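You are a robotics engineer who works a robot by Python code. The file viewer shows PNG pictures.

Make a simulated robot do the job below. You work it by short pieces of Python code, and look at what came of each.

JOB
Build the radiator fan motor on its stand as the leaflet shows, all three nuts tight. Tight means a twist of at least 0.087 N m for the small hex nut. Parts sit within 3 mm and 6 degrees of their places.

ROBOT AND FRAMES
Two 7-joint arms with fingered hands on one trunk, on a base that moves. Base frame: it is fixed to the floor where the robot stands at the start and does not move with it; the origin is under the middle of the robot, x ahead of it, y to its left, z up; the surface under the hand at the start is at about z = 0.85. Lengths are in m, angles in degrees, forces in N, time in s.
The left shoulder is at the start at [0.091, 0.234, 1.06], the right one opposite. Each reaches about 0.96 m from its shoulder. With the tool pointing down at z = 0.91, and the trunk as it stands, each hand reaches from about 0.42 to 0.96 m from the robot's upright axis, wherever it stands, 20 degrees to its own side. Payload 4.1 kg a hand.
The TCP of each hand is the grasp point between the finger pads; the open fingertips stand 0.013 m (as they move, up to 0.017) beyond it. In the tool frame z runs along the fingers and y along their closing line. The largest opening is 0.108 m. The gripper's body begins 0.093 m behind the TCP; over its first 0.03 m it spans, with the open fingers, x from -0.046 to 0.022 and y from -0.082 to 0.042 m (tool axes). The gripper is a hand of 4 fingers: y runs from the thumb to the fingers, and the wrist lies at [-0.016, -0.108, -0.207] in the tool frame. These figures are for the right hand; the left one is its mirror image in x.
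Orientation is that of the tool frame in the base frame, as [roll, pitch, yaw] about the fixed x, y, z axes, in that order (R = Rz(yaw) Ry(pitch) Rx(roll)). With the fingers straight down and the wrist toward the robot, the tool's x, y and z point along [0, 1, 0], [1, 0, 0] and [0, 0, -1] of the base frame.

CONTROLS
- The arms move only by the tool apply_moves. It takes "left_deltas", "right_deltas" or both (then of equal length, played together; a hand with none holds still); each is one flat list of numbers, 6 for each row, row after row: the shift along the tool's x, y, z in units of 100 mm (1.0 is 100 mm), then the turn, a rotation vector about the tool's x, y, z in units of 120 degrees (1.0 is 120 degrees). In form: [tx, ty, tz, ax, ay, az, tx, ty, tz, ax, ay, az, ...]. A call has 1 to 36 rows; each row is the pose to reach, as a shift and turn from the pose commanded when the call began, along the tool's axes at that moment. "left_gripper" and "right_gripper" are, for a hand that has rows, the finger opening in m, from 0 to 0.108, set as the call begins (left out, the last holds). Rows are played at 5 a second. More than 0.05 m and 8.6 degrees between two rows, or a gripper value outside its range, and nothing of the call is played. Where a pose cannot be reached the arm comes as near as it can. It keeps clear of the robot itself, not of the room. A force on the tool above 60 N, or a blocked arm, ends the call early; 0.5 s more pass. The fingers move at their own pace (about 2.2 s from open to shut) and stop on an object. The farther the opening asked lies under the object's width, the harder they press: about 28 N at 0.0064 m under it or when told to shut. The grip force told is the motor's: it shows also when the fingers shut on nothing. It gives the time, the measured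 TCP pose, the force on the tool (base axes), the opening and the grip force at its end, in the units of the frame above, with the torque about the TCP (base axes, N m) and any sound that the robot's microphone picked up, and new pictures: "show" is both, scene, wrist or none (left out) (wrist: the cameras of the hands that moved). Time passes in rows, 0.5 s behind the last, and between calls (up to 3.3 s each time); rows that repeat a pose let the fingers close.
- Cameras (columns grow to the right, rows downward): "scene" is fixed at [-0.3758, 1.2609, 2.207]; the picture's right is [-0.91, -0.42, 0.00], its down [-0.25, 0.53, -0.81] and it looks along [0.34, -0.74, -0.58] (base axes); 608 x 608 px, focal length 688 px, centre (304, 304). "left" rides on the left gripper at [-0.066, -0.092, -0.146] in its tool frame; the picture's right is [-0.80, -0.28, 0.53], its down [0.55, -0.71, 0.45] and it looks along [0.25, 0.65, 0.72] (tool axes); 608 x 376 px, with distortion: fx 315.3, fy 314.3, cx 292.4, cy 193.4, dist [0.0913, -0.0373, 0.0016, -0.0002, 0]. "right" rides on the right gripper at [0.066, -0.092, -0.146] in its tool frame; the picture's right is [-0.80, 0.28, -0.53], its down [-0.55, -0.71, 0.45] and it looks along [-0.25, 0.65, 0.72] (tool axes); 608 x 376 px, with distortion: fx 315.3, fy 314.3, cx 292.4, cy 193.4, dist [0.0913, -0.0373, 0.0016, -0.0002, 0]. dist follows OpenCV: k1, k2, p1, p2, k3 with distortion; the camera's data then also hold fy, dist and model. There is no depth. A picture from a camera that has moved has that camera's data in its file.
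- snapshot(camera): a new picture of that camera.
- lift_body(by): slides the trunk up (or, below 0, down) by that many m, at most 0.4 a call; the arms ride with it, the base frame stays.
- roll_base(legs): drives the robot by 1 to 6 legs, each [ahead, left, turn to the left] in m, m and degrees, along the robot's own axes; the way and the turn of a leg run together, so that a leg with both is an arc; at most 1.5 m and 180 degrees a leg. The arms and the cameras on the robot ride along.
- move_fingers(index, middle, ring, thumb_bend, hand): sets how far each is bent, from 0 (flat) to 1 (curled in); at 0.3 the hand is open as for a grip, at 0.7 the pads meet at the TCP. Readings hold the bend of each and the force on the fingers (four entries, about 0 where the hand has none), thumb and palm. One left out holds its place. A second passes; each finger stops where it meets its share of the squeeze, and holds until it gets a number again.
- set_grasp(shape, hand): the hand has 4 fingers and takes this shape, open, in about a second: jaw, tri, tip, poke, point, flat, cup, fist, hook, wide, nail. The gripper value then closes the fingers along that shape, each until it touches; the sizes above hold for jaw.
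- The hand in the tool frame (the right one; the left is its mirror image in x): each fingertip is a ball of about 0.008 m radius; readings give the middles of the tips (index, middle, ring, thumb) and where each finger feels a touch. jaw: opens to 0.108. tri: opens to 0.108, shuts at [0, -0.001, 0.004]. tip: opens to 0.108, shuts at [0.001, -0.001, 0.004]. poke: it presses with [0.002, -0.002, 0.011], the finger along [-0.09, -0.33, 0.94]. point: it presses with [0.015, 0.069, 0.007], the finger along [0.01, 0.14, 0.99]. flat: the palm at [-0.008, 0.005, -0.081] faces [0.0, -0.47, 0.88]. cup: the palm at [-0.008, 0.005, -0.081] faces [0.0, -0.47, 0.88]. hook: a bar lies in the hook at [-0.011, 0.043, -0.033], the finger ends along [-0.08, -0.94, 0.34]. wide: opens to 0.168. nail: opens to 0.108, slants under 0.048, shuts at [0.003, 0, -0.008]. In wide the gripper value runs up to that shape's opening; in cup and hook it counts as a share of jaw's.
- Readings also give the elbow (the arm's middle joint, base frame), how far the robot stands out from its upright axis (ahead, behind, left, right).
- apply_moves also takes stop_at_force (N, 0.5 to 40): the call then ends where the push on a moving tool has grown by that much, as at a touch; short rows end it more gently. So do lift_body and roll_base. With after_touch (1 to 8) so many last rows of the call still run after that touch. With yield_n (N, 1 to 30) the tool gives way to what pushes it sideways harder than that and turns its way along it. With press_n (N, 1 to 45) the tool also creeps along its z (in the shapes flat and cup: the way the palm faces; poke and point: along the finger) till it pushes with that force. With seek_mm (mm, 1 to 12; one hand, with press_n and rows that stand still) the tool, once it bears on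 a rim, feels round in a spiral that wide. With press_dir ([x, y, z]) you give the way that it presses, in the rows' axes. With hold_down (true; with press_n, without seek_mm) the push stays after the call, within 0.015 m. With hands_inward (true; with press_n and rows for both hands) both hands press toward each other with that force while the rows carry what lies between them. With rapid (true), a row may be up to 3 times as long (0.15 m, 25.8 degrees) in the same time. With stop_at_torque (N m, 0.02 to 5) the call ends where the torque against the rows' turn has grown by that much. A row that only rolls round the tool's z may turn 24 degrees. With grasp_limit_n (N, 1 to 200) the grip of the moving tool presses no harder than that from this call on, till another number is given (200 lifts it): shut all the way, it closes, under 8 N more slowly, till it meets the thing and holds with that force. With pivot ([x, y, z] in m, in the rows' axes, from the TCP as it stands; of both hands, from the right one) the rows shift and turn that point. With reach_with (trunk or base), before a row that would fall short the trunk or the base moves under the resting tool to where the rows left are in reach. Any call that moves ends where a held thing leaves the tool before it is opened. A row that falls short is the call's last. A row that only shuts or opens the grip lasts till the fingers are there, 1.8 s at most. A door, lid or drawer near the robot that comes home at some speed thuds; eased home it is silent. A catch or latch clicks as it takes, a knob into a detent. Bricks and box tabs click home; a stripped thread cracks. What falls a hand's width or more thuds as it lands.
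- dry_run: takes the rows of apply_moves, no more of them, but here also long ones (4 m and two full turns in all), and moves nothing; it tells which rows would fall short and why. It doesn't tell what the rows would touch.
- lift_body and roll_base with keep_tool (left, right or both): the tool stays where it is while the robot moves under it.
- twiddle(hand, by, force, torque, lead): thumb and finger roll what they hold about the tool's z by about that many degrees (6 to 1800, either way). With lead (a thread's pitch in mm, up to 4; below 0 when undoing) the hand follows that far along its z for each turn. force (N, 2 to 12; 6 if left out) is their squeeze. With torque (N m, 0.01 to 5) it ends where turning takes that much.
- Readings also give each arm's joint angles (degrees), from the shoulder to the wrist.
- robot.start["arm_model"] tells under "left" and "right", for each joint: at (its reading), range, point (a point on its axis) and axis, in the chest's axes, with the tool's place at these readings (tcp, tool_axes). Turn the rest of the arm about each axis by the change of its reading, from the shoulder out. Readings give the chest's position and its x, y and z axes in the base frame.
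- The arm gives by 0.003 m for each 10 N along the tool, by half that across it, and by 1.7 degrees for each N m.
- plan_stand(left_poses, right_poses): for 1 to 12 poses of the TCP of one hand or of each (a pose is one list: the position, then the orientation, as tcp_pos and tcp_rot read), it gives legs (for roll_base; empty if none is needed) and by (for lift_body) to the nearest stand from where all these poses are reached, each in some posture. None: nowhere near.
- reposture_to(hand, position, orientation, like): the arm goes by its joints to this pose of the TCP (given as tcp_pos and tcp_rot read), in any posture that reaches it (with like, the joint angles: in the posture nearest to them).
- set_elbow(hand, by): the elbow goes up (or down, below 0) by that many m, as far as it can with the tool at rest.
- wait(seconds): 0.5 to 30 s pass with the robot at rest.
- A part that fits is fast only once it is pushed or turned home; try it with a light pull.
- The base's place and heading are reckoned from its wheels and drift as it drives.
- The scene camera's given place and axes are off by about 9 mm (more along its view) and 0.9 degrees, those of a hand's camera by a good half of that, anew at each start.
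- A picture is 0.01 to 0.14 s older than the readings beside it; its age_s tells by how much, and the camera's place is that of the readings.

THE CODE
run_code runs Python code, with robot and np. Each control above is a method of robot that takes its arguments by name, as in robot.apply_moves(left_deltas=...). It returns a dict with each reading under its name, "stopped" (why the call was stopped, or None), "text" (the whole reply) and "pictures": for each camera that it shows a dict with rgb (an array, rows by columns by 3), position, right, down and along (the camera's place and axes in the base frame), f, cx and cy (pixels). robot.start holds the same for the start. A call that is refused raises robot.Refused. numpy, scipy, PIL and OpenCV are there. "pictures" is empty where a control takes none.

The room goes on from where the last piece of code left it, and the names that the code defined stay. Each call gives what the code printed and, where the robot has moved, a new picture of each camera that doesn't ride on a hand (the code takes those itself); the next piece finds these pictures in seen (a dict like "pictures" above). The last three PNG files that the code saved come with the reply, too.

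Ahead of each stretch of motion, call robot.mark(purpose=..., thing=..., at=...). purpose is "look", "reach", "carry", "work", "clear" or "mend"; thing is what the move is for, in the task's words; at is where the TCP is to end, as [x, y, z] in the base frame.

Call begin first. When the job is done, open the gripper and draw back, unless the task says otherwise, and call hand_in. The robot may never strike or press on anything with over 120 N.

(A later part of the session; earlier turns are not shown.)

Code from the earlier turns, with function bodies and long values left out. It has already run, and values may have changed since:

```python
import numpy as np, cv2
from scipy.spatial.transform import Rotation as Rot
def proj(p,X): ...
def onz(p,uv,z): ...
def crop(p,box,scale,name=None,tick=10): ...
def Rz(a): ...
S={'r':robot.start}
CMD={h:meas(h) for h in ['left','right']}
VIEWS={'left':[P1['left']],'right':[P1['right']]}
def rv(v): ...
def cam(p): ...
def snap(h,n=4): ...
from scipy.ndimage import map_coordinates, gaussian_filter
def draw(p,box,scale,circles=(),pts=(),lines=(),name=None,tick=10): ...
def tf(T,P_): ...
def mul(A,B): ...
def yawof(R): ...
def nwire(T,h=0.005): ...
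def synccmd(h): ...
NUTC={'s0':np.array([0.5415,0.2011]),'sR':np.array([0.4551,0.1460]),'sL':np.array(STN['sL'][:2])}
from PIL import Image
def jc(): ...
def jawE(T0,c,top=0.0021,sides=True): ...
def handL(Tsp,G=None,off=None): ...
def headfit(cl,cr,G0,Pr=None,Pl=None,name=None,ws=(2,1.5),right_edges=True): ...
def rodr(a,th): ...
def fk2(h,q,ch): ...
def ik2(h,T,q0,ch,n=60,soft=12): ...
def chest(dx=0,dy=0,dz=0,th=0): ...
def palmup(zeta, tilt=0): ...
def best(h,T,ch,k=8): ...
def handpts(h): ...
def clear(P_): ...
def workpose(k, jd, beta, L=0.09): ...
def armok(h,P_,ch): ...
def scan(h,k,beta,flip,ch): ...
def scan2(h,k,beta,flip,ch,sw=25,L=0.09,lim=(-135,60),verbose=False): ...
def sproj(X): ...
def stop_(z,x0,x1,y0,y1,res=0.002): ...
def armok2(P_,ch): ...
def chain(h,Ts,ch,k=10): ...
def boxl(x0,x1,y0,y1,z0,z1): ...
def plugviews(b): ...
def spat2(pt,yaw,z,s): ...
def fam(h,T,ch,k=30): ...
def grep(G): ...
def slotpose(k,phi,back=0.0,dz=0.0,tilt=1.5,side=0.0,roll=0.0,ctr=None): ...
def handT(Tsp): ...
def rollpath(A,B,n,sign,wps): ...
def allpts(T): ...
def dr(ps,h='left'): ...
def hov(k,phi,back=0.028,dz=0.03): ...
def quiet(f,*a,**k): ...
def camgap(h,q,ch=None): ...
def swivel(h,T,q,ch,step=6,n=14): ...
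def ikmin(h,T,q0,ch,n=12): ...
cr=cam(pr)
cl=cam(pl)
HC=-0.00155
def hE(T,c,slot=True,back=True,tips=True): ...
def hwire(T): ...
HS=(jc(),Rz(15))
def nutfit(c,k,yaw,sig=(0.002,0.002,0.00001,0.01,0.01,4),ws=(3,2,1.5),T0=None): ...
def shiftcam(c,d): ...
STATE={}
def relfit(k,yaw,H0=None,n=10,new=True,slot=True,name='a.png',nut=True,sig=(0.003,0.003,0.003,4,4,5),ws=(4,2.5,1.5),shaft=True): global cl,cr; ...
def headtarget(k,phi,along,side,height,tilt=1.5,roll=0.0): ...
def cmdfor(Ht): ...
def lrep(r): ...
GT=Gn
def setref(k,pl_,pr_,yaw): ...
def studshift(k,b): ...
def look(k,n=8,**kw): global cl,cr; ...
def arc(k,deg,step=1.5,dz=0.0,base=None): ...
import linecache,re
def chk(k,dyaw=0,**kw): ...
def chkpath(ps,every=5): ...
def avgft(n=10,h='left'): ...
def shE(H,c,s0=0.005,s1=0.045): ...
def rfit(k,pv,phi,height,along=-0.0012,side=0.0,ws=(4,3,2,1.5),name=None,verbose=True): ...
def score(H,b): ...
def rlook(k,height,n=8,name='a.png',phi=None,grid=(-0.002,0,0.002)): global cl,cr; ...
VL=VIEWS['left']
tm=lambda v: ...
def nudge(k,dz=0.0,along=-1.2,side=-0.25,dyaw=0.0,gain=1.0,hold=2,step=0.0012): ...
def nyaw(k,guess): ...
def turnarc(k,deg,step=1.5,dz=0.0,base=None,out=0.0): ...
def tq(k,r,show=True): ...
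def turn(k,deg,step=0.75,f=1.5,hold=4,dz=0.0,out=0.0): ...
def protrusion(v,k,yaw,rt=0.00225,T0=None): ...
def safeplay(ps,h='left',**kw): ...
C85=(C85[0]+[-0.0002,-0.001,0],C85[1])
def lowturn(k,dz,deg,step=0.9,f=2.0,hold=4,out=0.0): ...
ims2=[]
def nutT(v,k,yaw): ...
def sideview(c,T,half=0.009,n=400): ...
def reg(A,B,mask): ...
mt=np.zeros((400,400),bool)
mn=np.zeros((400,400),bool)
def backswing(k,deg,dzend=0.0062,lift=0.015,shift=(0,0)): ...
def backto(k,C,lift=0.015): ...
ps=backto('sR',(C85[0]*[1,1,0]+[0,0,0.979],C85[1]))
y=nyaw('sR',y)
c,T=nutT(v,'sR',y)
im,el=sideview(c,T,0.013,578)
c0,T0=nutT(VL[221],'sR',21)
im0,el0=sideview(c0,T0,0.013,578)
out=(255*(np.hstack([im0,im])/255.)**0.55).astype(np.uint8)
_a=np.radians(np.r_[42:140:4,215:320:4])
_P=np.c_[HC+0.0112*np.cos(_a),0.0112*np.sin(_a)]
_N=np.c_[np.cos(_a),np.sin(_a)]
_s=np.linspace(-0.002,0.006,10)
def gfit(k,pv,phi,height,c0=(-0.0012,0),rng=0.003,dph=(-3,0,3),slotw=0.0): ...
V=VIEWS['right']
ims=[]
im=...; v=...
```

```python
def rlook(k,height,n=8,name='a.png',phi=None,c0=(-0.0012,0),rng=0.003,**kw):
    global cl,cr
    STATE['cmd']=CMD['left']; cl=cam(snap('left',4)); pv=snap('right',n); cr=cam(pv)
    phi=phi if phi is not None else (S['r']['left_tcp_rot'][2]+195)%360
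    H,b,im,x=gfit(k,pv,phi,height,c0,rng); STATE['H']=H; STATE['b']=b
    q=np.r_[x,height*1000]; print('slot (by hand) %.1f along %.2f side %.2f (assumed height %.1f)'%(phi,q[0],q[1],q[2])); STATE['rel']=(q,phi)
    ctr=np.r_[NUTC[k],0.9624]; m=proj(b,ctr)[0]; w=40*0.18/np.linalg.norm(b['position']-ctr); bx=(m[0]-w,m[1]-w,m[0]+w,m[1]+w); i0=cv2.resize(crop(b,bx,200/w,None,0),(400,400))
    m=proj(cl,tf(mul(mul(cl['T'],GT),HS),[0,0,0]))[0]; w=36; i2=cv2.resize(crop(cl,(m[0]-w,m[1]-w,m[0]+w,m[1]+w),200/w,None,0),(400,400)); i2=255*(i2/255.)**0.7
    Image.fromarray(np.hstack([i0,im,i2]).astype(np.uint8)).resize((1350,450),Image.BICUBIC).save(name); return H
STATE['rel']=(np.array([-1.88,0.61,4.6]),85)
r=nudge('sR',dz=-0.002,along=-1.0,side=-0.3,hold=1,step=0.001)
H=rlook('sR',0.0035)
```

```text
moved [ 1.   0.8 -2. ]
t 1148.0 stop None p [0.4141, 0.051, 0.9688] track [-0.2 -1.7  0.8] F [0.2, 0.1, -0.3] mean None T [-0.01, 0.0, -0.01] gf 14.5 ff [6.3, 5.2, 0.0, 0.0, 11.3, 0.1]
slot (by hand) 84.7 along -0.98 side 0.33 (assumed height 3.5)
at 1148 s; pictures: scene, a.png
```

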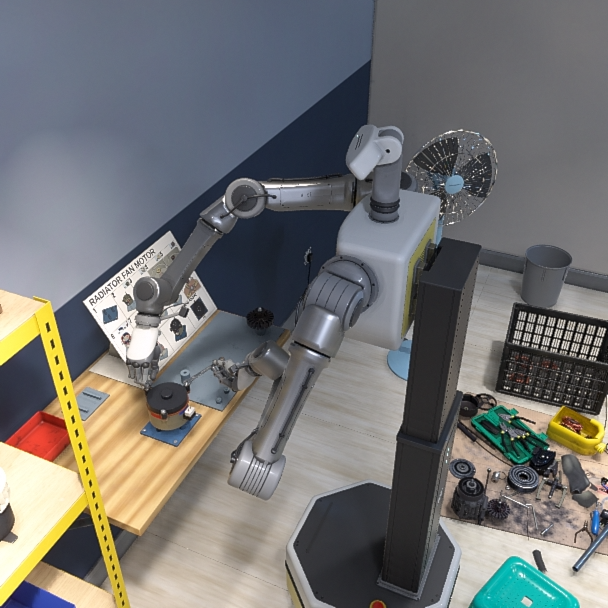

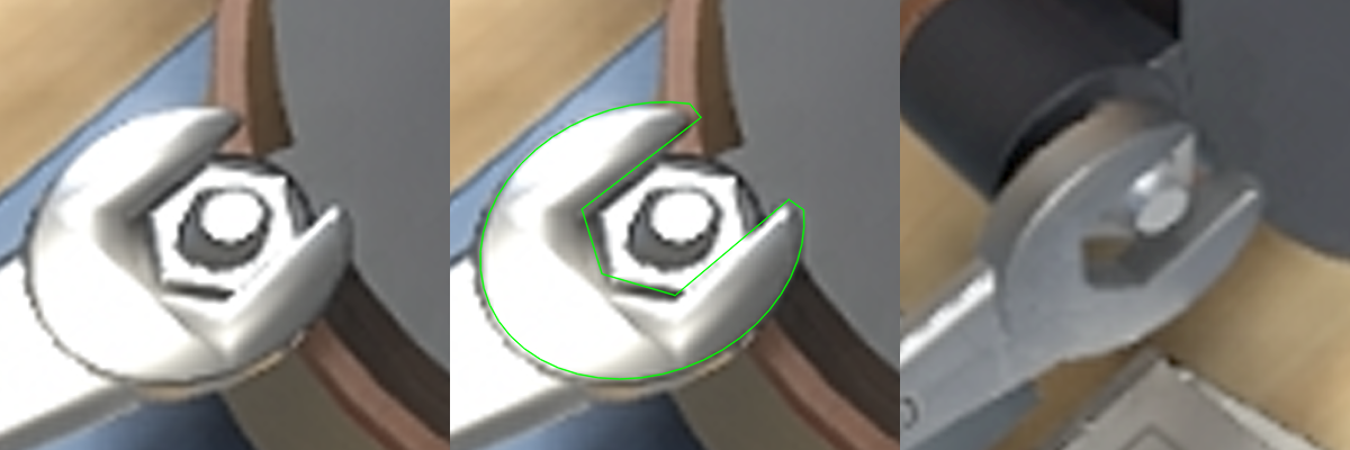

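```python
for g in (24,30,36): nyaw('sR',g-90+60)
ims=[]
for v in VIEWS['right'][-4:]:
    c=cam(v); N=nutfit(c,'sR',0,T0=STATE['NR','sR']); print(round(tm(v),1),(yawof(N[1])+90)%60+60,N[0].round(4)); m=proj(c,N[0])[0]; ims.append(draw(c,(m[0]-20,m[1]-20,m[0]+20,m[1]+20),10,lines=nwire(N)[:1],tick=0)[:399,:399])
Image.fromarray(np.hstack(ims)).save('a.png')
```

```text
nut flats at 25.8 raw -4.2
nut flats at 27.0 raw -3.0
nut flats at 28.3 raw -1.7
1141.3 85.80056571767312 [0.454  0.1457 0.9624]
1144.8 86.86943005110797 [0.4545 0.1449 0.9624]
1146.5 84.93532460050942 [0.4547 0.1451 0.9624]
1148.0 86.9747431072351 [0.4549 0.1452 0.9624]
at 1148 s; pictures: a.png
```

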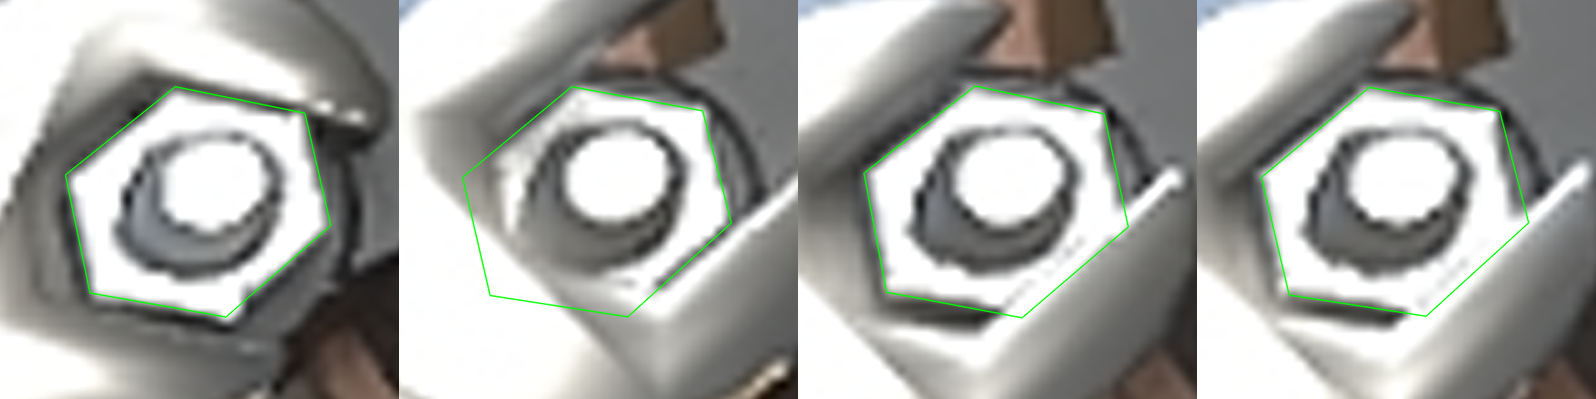

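```python
r=nudge('sR',dz=-0.001,along=-1.0,side=-0.8,hold=1,step=0.001)
H=rlook('sR',0.0035)
```

```text
moved [ 1.1 -0.1 -1. ]
t 1149.3 stop None p [0.4158, 0.0517, 0.9683] track [ 0.3 -0.9  1.3] F [0.1, -0.6, 0.4] mean None T [-0.02, 0.01, 0.01] gf 14.3 ff [7.0, 4.7, 0.0, 0.0, 11.2, 0.1]
slot (by hand) 84.8 along -0.96 side -0.53 (assumed height 3.5)
at 1149 s; pictures: scene, a.png
```

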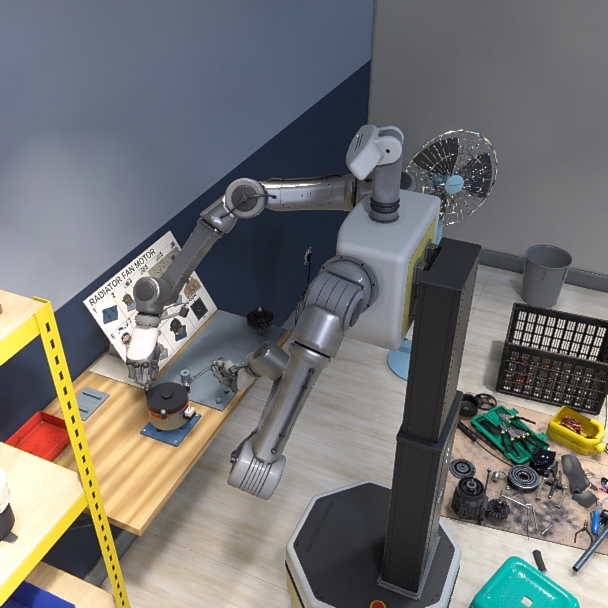

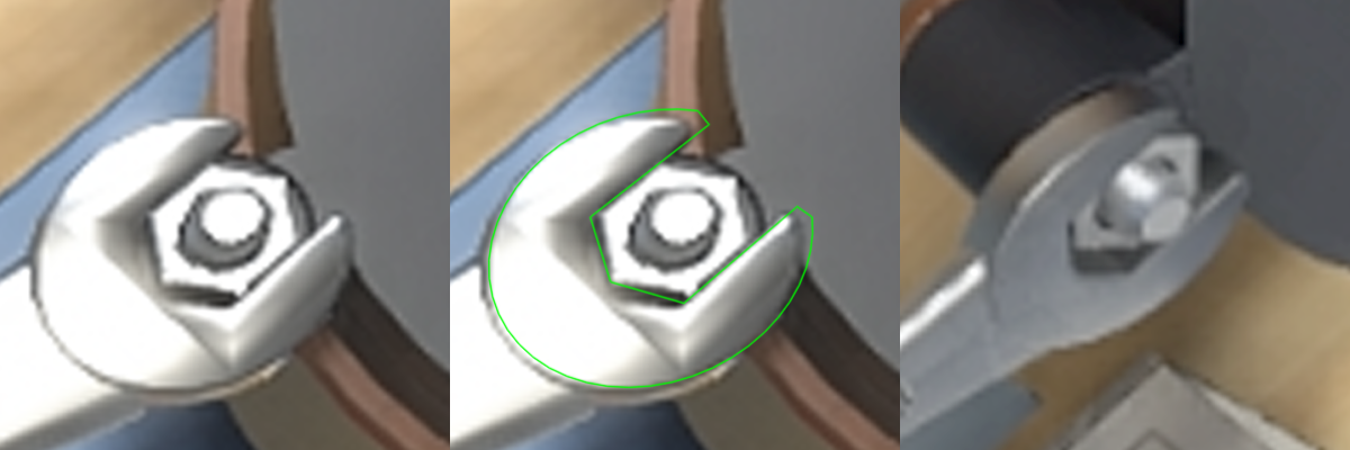

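```python
d=turn('sR',24,step=0.8,f=2.0,hold=6,dz=-0.002)
H=rlook('sR',0.000); y=nyaw('sR',-3+d)
```

```text
CMD reset to measured
t 1153.0 stop stopped in row 16 (left hand): the force on the tool changed by as much as was asked; the commanded pose now lies on the row's line, as far along as the tool got p [0.3987, 0.0618, 0.9651] track [0. 0. 0.] F [0.0, -1.0, 0.3] mean None T [-0.02, 0.04, 0.01] gf 14.5 ff [6.7, 4.6, 0.0, 0.0, 10.7, 0.1]
  turned -11.4 j [  10.   54.  -73.  133.  -20.  -55. -117.]
  twist: rxF 0.056 + Tz 0.010 = 0.066 | radial F 0.83 Fz 0.65
slot (by hand) 73.4 along 0.20 side -0.03 (assumed height 0.0)
nut flats at 17.2 raw -12.8
at 1153 s; pictures: scene, a.png
```

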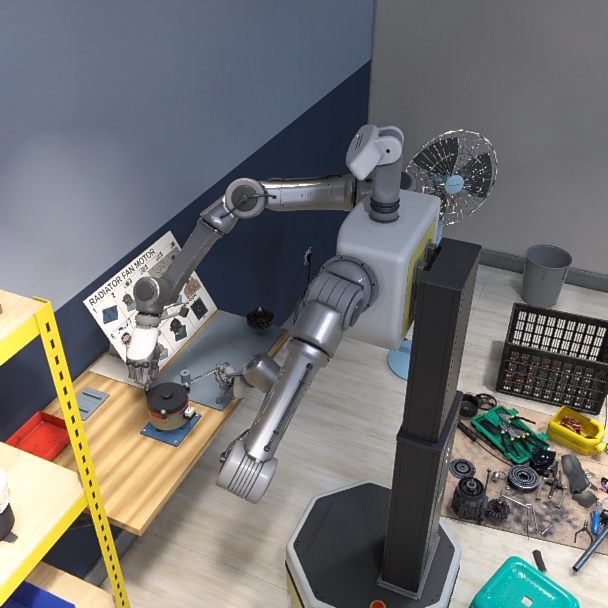

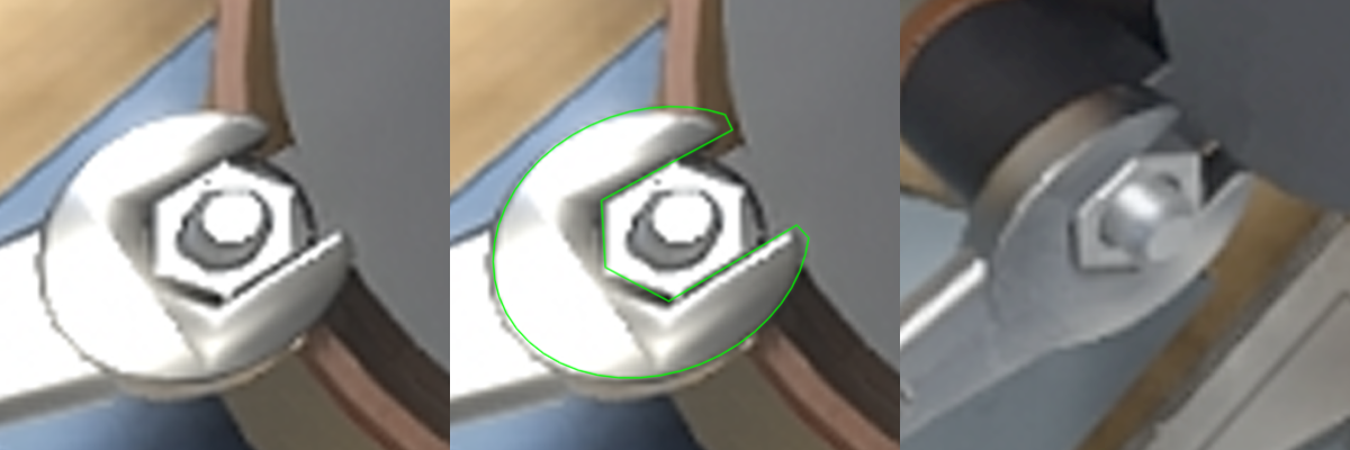

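```python
d=turn('sR',22,step=0.8,f=2.2,hold=8,out=0.0013)
H=rlook('sR',0.000); y=nyaw('sR',y+d)
```

```text
t 1160.7 stop None p [0.3714, 0.0887, 0.9651] track [1.2 0.4 0. ] F [-1.6, 0.2, -1.0] mean [-0.75, -0.55, -0.41] T [0.02, 0.02, 0.01] gf 13.7 ff [6.9, 5.1, 0.0, 0.0, 11.5, 0.0]
  turned -22.5 j [  14.   71.  -78.  131.  -15.  -26. -125.]
  twist: rxF 0.003 + Tz 0.010 = 0.013 | radial F 0.93 Fz -0.06
slot (by hand) 50.9 along -1.20 side 0.16 (assumed height 0.0)
nut flats at 51.8 raw -38.2
at 1161 s; pictures: scene, a.png
```

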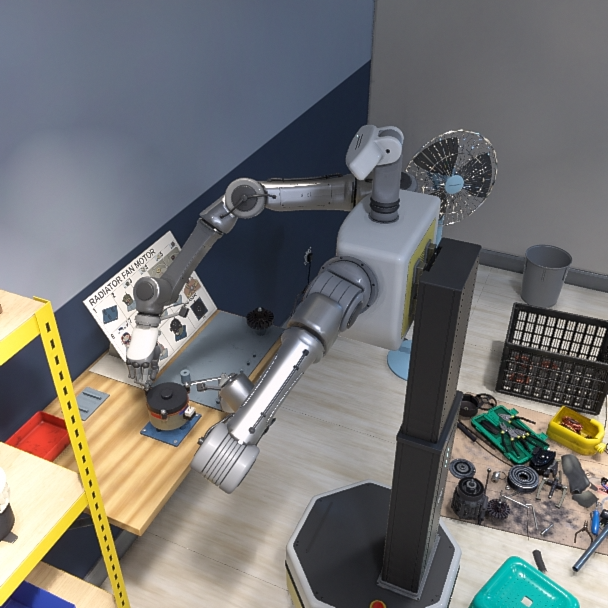

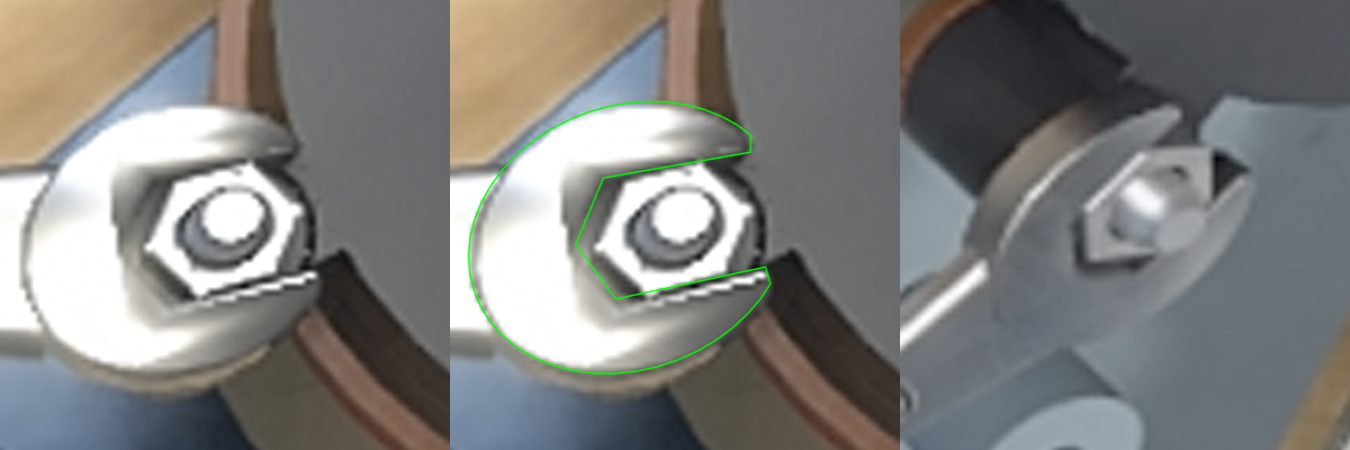

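```python
d=turn('sR',27,step=0.95,f=2.2,hold=7)
H=rlook('sR',0.000); y=nyaw('sR',y+d)
v=snap('left',16); c,T=nutT(v,'sR',y); I=(255*(sideview(c,T)[0]/255.)**0.6).astype(np.uint8)
for j in range(4):
    a,b=reg(ims2[j],I,mt),reg(ims2[j],I,mn); print(j,a,b,'protrusion change mm %.2f'%((b[0][1]-a[0][1])/17.6))
ims2.append(I); out=np.hstack([ims2[0],ims2[3],I])
for yy in range(40,len(out),40): out[yy,::4]=(0,255,0)
Image.fromarray(out).save('b.png')
```

```text
t 1168.4 stop None p [0.3539, 0.1342, 0.9651] track [0.6 1.  0. ] F [-1.0, -0.4, -0.6] mean [-0.27, -0.11, -0.44] T [0.01, 0.05, -0.02] gf 14.1 ff [6.9, 4.4, 0.1, 0.1, 10.9, 0.0]
  turned -27.0 j [  38.   82.  -99.  120.  -13.    9. -134.]
  twist: rxF 0.008 + Tz -0.020 = -0.012 | radial F 0.28 Fz -0.09
slot (by hand) 23.9 along -0.98 side 0.31 (assumed height 0.0)
nut flats at 30.8 raw -59.2
0 (array([ 1.1, -3.4]), np.float64(0.016)) (array([-0.1, -0.3]), np.float64(0.1)) protrusion change mm 0.18
1 (array([ 0.2, -2.9]), np.float64(0.018)) (array([-1.2,  0. ]), np.float64(0.123)) protrusion change mm 0.16
2 (array([-0.8, -0.8]), np.float64(0.018)) (array([-0.7,  0.5]), np.float64(0.147)) protrusion change mm 0.07
3 (array([ 1.9, -1.7]), np.float64(0.011)) (array([-0.6, -0.2]), np.float64(0.074)) protrusion change mm 0.09
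at 1168 s; pictures: scene, a.png, b.png
```

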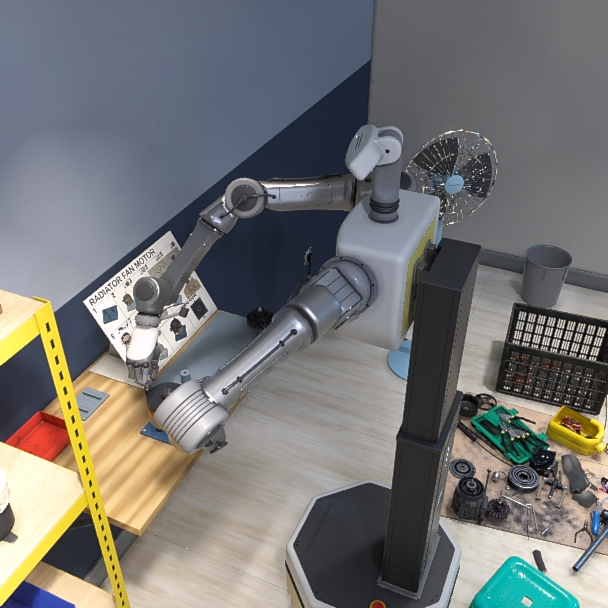

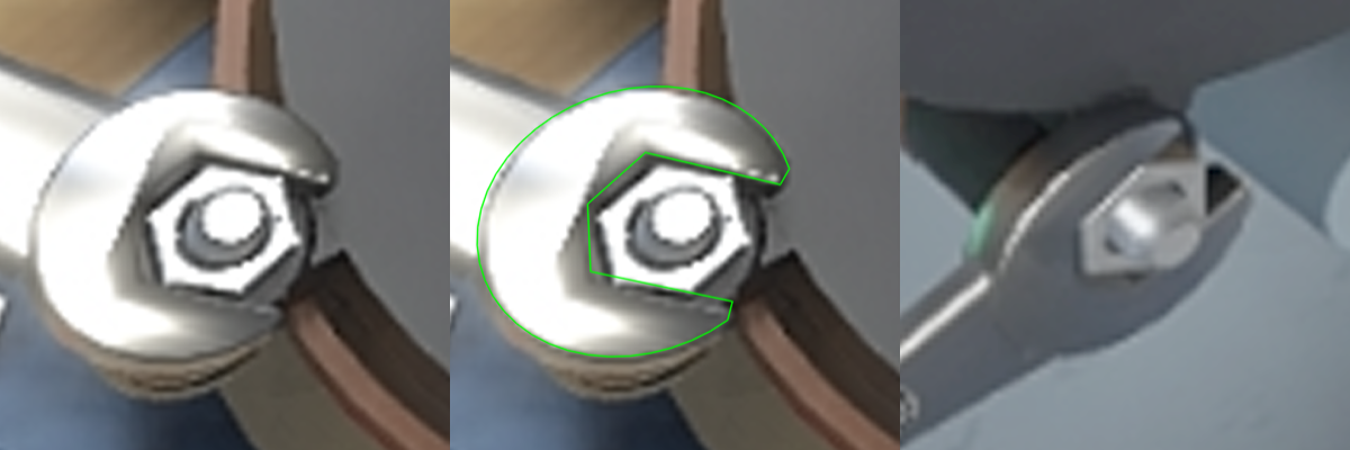

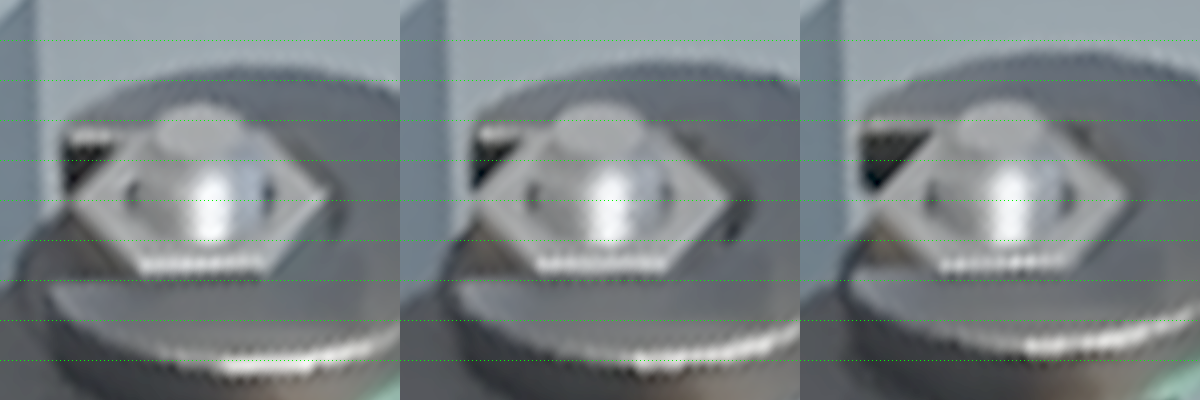

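```python
import ast
found={}
for fn,ent in list(linecache.cache.items()):
    if fn.startswith('code') and len(ent)>2:
        t=''.join(ent[2])
        try: tree=ast.parse(t)
        except Exception: continue
        for nd in tree.body:
            if isinstance(nd,ast.FunctionDef): found.setdefault(nd.name,[]).append(int(fn[4:]))
print({k:v for k,v in found.items() if 280<max(v)<480})
```

```text
{'fk': [4, 471], 'blob': [46, 341], 'coverE': [240, 438], 'lloc': [245, 342], 'gpose': [272, 285], 'stroke': [275, 277, 286], 'back': [275, 277, 286, 319], 'ngap': [283], 'tgap': [293], 'lstroke': [301, 320, 324], 'tpose': [304], 'trep': [304], 'rloc2': [312], 'anchor': [314], 'ncheck2': [315], 'onxL': [338], 'nutcov': [362, 375], 'onplane': [381], 'both': [388, 444, 446, 455], 'peek': [393], 'stretch': [395], 'studlines': [396], 'showstud': [396], 'place': [397], 'look3': [404, 406], 'look4': [411], 'rect': [414], 'arc_poses': [415], 'grid': [416], 'rp': [424], 'sph': [431], 'gray': [438], 'shift': [438], 'movecover': [439], 'pokepose': [439], 'tippose': [441], 'profile': [443], 'rloc3': [445], 'rp2': [447], 'nutyaw': [450], 'pokeover': [453], 'lloc3': [454], 'twist': [460], 'sprect': [464], 'dl': [465], 'wpose': [465, 471], 'ikm': [471], 'jac': [472], 'elbow': [472], 'corr': [472], 'manifold': [472], 'connect': [474], 'track': [475], 'jpts': [477], 'synccmd': [478]}
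at 1168 s; pictures: none, as the robot has not moved
```

```python
vr=snap('right',24); ims=[]
cands=[('sL',vr,36),('s0',VL[221],9),('s0',VL[228],9),('sR',VL[221],21),('sR',VL[-1],30)]
for k,v,yw in cands:
    try:
        c=cam(v); print(k,proj(c,np.r_[NUTC[k],0.9624])[0].round(),end=' ')
        c,T=nutT(v,k,yw); im,el=sideview(c,T,0.011,488); print('elev %.1f dist %.3f yaw %.1f'%(el,np.linalg.norm(c['position']-T[0]),yawof(T[1])))
        im=(255*(im/255.)**0.55).astype(np.uint8)
        for pz in (3,4,5): 
            yy=int(244-22.2*(pz*np.cos(np.radians(el))+2.1*np.sin(np.radians(el)))); im[yy,150:340:3]=(0,255,0)
        ims.append(im)
    except Exception as e: print(e)
ims.append(ims[0]*0)
Image.fromarray(np.vstack([np.hstack(ims[:3]),np.hstack(ims[3:6])])).save('a.png')
```

```text
sL [241. 160.] elev 47.9 dist 0.235 yaw 37.2
s0 [573. 154.] elev 24.2 dist 0.277 yaw 8.5
s0 [562. 184.] elev 25.0 dist 0.266 yaw 6.2
sR [492.  97.] elev 36.7 dist 0.190 yaw 21.1
sR [456. 144.] elev 37.7 dist 0.181 yaw 33.5
at 1168 s; pictures: a.png
```

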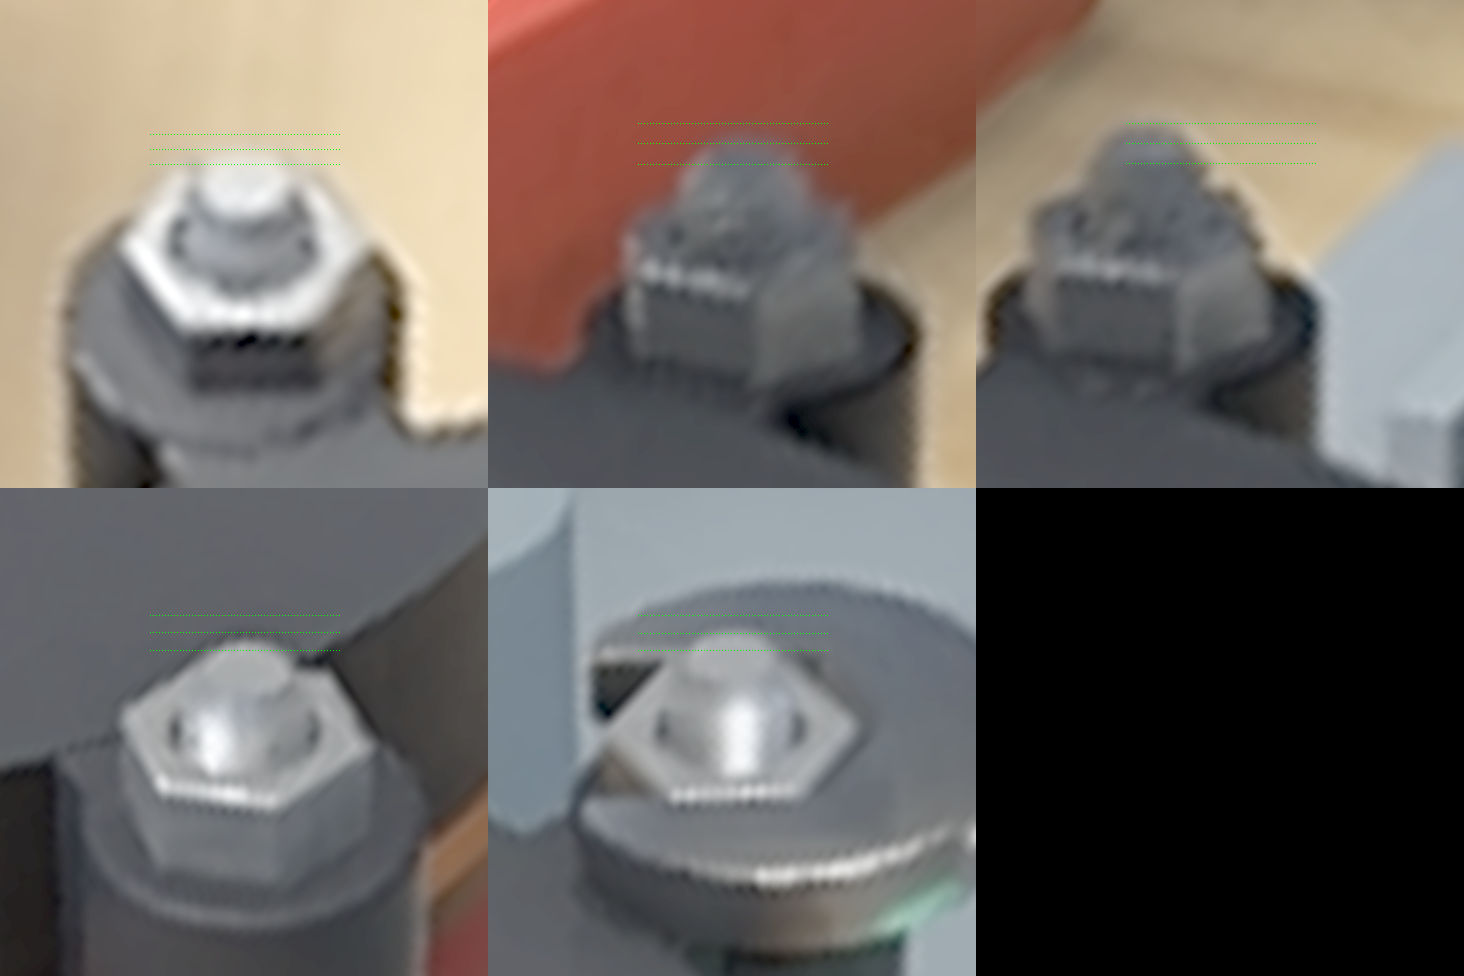

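```python
Ce=[v['cmd'] for v in VIEWS['left'] if abs(tm(v)-1149.3)<0.06][0]; print(Ce[0])
def rotc(k,C,deg): c=np.r_[NUTC[k],0]; Q=Rz(deg); return (c+Q@(C[0]-c),Q@C[1])
Cn=rotc('sR',(Ce[0]+[-0.0003,-0.0003,0.0025],Ce[1]),3.5)
ps=backto('sR',Cn); ps+=[ps[-1]]
robot.mark(purpose='work',thing='reset spanner on hex nut',at=[float(x) for x in ps[-1][0]])
r=safeplay(ps)
H=rlook('sR',0.0046); y=nyaw('sR',0)
```

```text
[0.41546027 0.05259771 0.967     ]
t 1172.5 stop None p [0.4217, 0.0508, 0.9703] track [0.7 0.8 0.8] F [0.4, -0.4, -0.8] mean None T [-0.03, 0.01, 0.02] gf 13.5 ff [6.9, 5.1, 0.0, 0.0, 11.6, 0.1]
slot (by hand) 88.4 along 0.48 side 0.93 (assumed height 4.6)
nut flats at 31.6 raw 1.6
at 1173 s; pictures: scene, a.png
```

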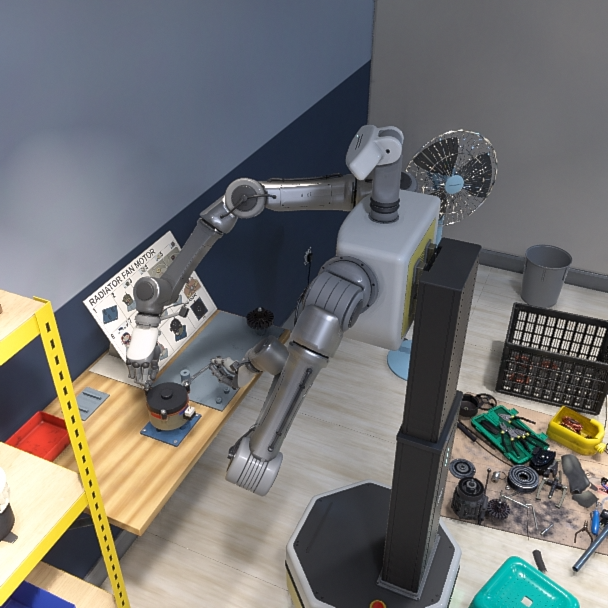

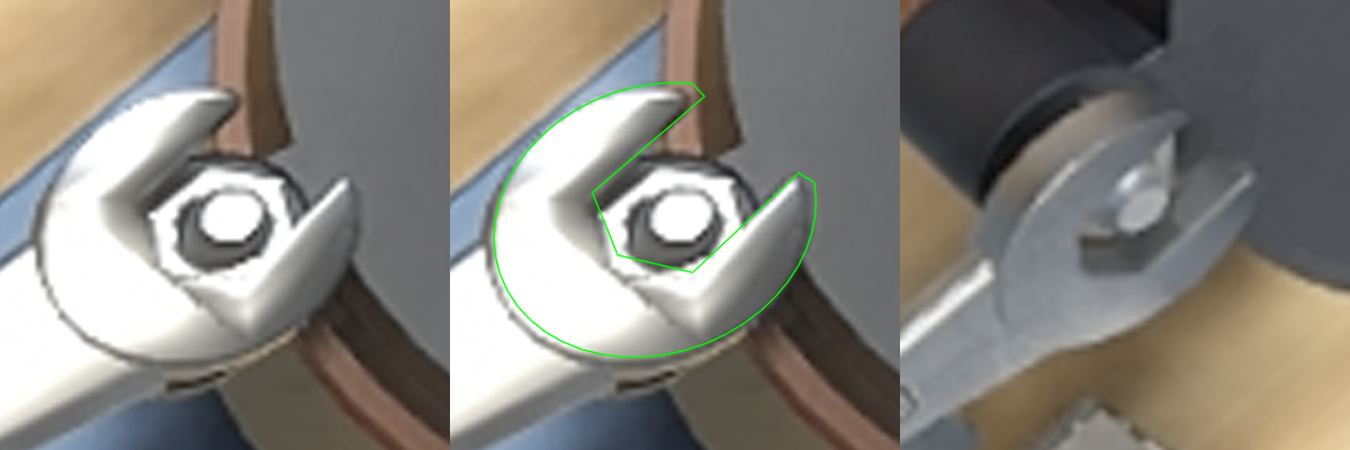

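```python
r=nudge('sR',dz=-0.002,along=-1.3,side=-0.6,dyaw=1.0,hold=1,step=0.001)
H=rlook('sR',0.003)
```

```text
moved [ 1.5 -1.8 -2. ]
t 1173.8 stop None p [0.4233, 0.0466, 0.9688] track [-0.8 -1.   1.3] F [-0.2, 0.4, -1.5] mean None T [-0.03, 0.04, -0.02] gf 14.2 ff [6.9, 5.0, 0.1, 0.1, 11.4, 0.0]
slot (by hand) 89.2 along -1.28 side -0.17 (assumed height 3.0)
at 1174 s; pictures: scene, a.png
```

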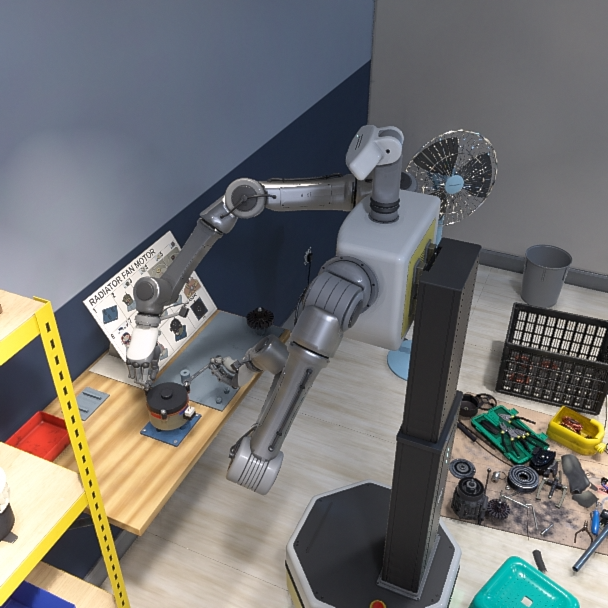

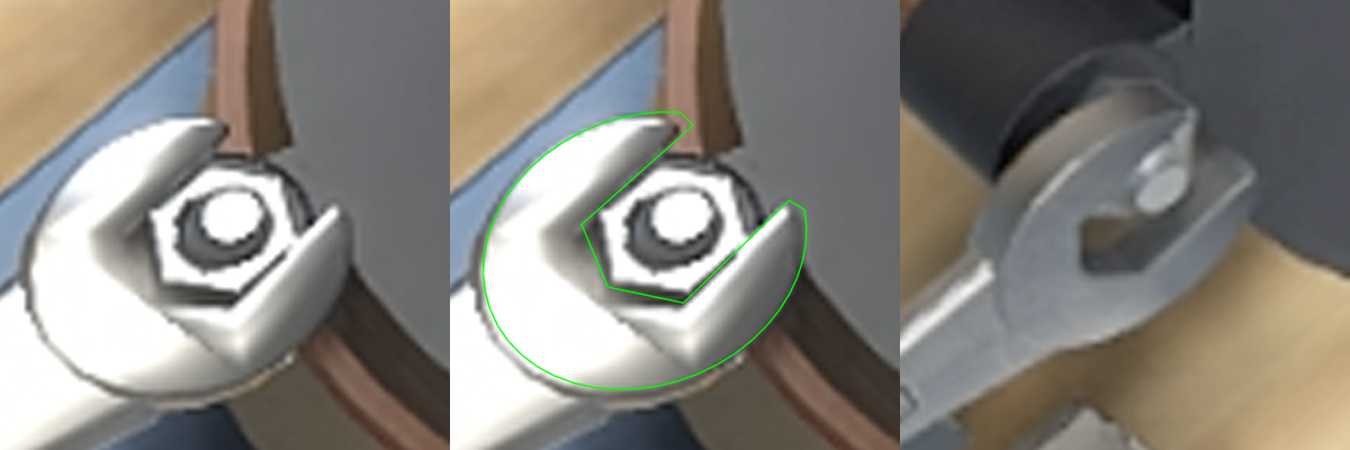

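```python
r=nudge('sR',dz=-0.003,along=-1.28,side=-0.25,hold=1,step=0.001)
H=rlook('sR',0.002)
```

```text
moved [ 0.1 -0.  -3. ]
t 1175.5 stop None p [0.4232, 0.0478, 0.9653] track [-1.   0.2  0.8] F [0.4, 0.0, 0.4] mean None T [-0.01, 0.02, -0.01] gf 14.2 ff [5.8, 5.3, 0.1, 0.0, 11.0, 0.1]
slot (by hand) 89.3 along -0.55 side -0.17 (assumed height 2.0)
at 1176 s; pictures: scene, a.png
```

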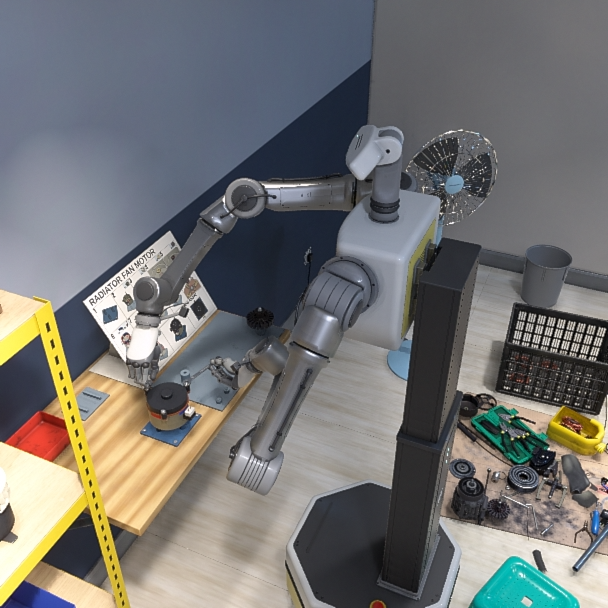

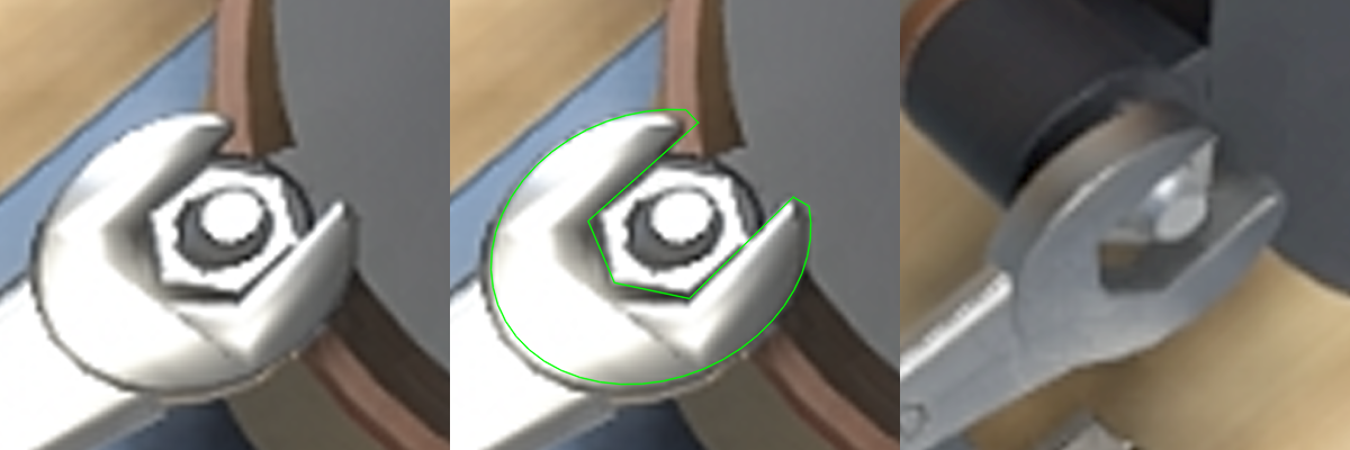

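```python
r=nudge('sR',dz=0.0,along=-0.9,side=0.35,dyaw=2.0,hold=1,step=0.001)
H=rlook('sR',0.002)
```

```text
moved [-0.5 -0.3  0. ]
t 1176.8 stop None p [0.4266, 0.0466, 0.9648] track [-0.5  0.3  0.3] F [0.7, 0.5, 0.6] mean None T [0.03, 0.01, 0.03] gf 14.0 ff [5.6, 5.6, 0.0, 0.1, 11.1, 0.1]
slot (by hand) 91.3 along -1.25 side -0.25 (assumed height 2.0)
at 1177 s; pictures: scene, a.png
```

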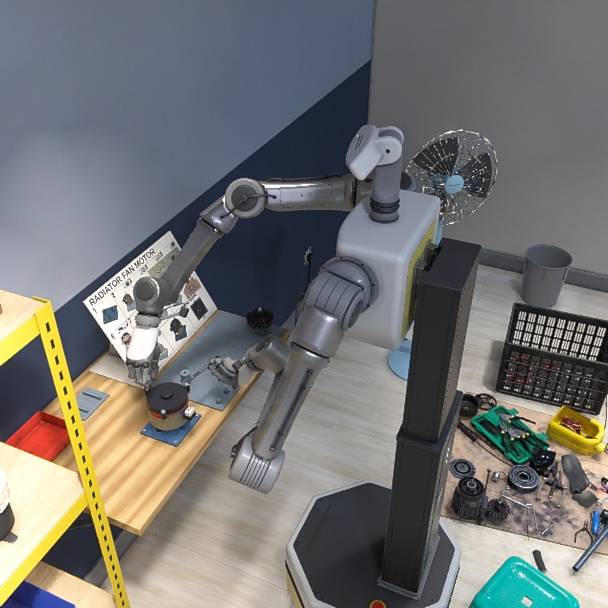

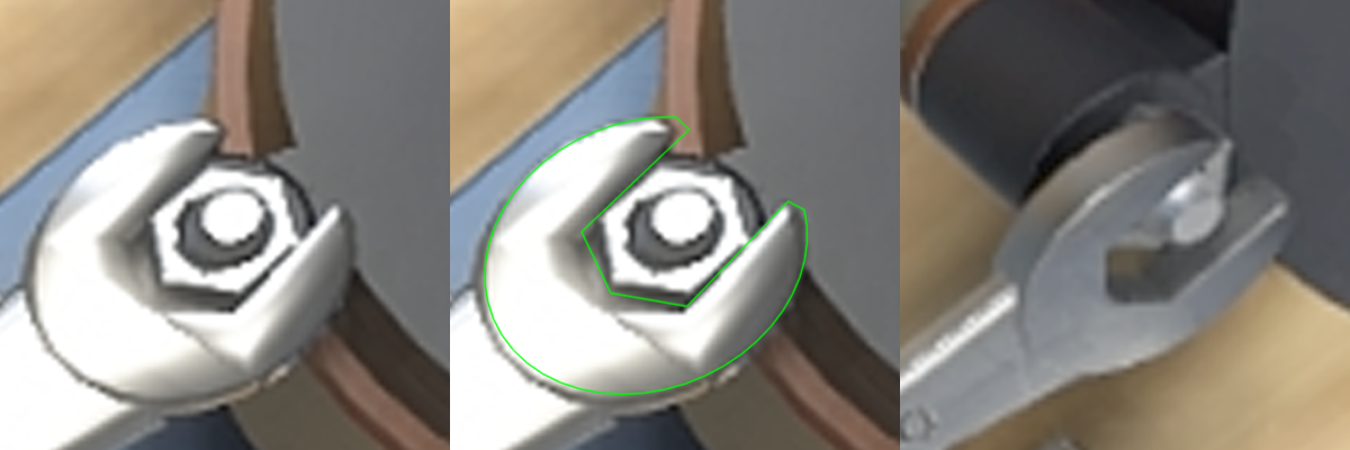

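```python
r=nudge('sR',dz=0.0,along=-1.1,side=0.95,hold=1,step=0.0008)
H=rlook('sR',0.002)
```

```text
moved [-1.2  0.1  0. ]
t 1178.1 stop None p [0.4255, 0.0454, 0.964] track [-0.4 -1.  -0.5] F [-0.5, 0.7, 1.0] mean None T [0.07, 0.0, 0.02] gf 14.5 ff [5.2, 5.8, 0.0, 0.0, 10.9, 0.0]
slot (by hand) 91.3 along -2.31 side -0.16 (assumed height 2.0)
at 1178 s; pictures: scene, a.png
```

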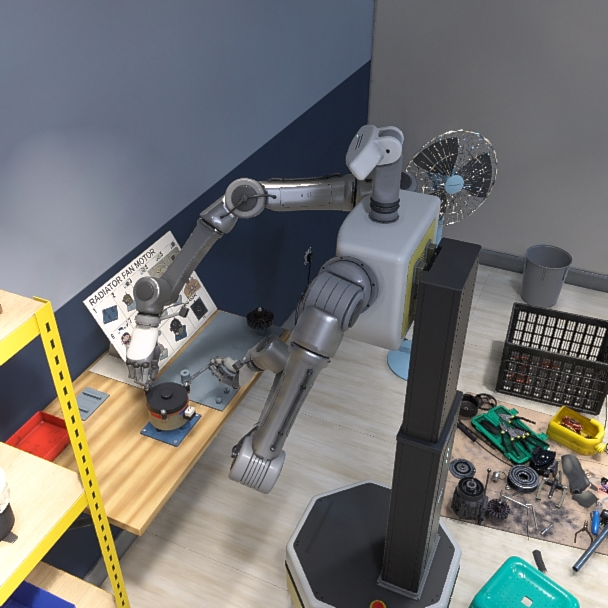

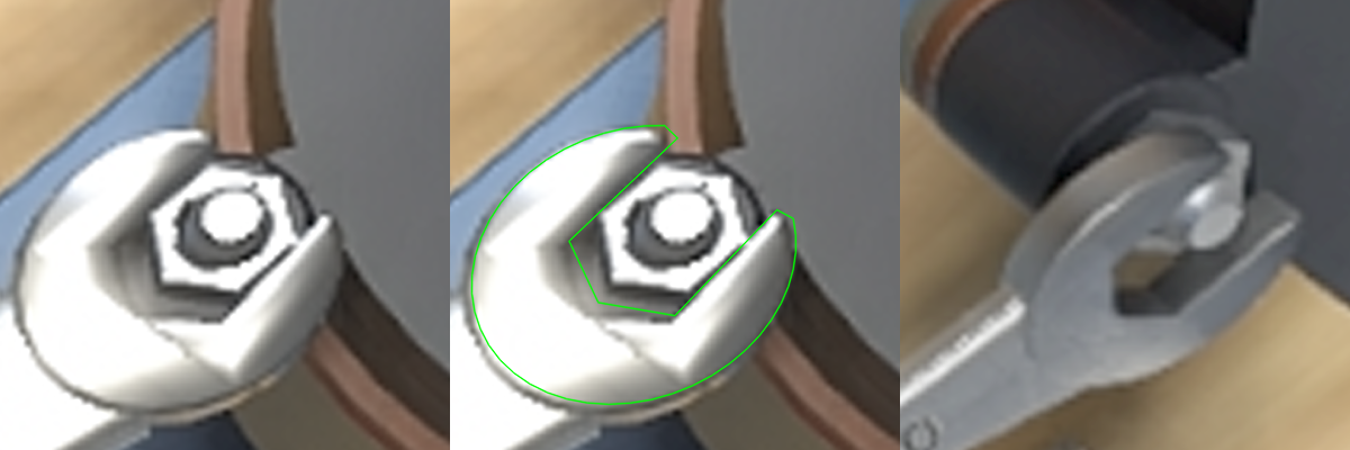

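```python
p0,Rc=CMD['left']; 
ps=turnarc('sR',10,0.8,out=-0.0008); ps=[(p+Rz(91)@[0,-0.0009*min(1,(i+1)/3),0.0005],R_) for i,(p,R_) in enumerate(ps)]; ps+=[ps[-1]]
robot.mark(purpose='work',thing='tighten hex nut with spanner',at=[float(x) for x in ps[-1][0]])
r=safeplay(ps,stop_at_force=2.2)
if r['stopped']: synccmd('left')
H=rlook('sR',0.001); y=nyaw('sR',-7)
```

```text
t 1181.4 stop None p [0.4104, 0.0533, 0.9661] track [ 0.1 -0.4  1.1] F [-0.4, 0.7, -0.2] mean None T [0.02, -0.01, 0.01] gf 13.6 ff [6.4, 4.8, 0.1, 0.1, 10.7, 0.0]
slot (by hand) 81.3 along -1.45 side -0.24 (assumed height 1.0)
nut flats at 24.4 raw -5.6
at 1181 s; pictures: scene, a.png
```

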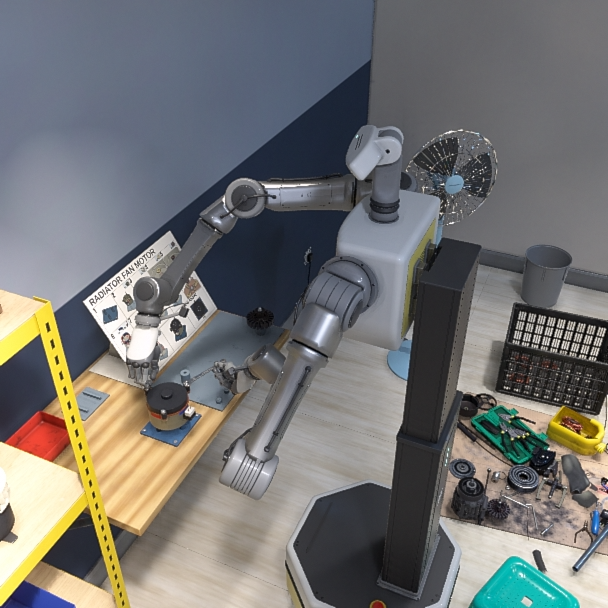

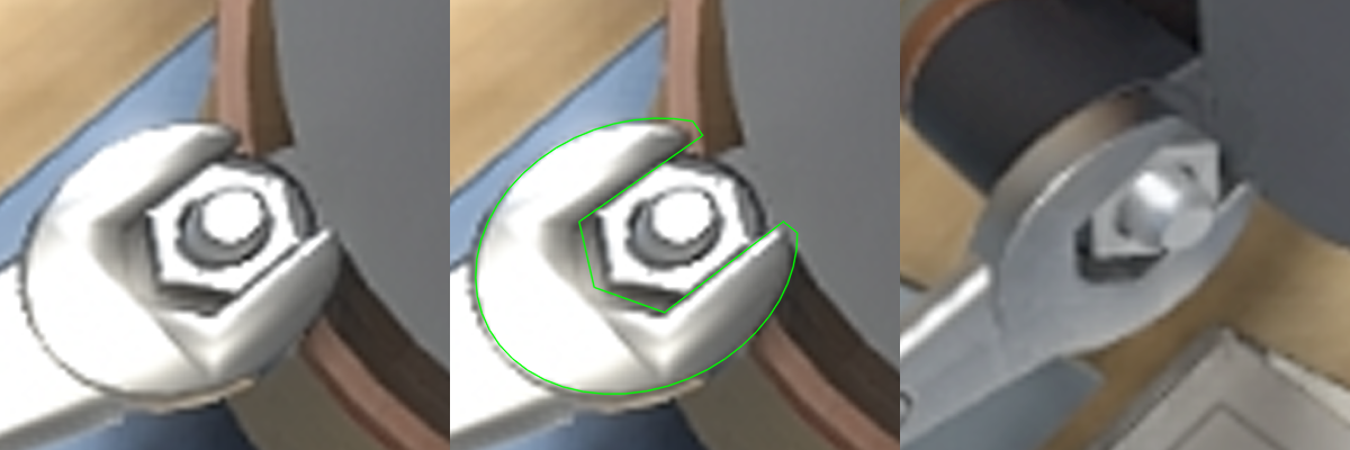

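```python
d=turn('sR',28,step=0.95,f=2.2,hold=6,dz=-0.0005,out=0.0003)
H=rlook('sR',0.000); y=nyaw('sR',y+d)
```

```text
t 1189.1 stop None p [0.3714, 0.0876, 0.9642] track [-0.6  2.2 -0.3] F [0.6, -0.9, 0.1] mean [0.05, -0.61, -0.02] T [0.0, -0.01, 0.03] gf 13.3 ff [5.9, 4.7, 0.1, 0.0, 10.5, 0.0]
  turned -28.1 j [  15.   70.  -79.  132.  -17.  -30. -122.]
  twist: rxF 0.054 + Tz 0.030 = 0.084 | radial F 0.31 Fz 0.33
slot (by hand) 53.2 along -1.48 side 0.14 (assumed height 0.0)
nut flats at 53.5 raw -36.5
at 1189 s; pictures: scene, a.png
```

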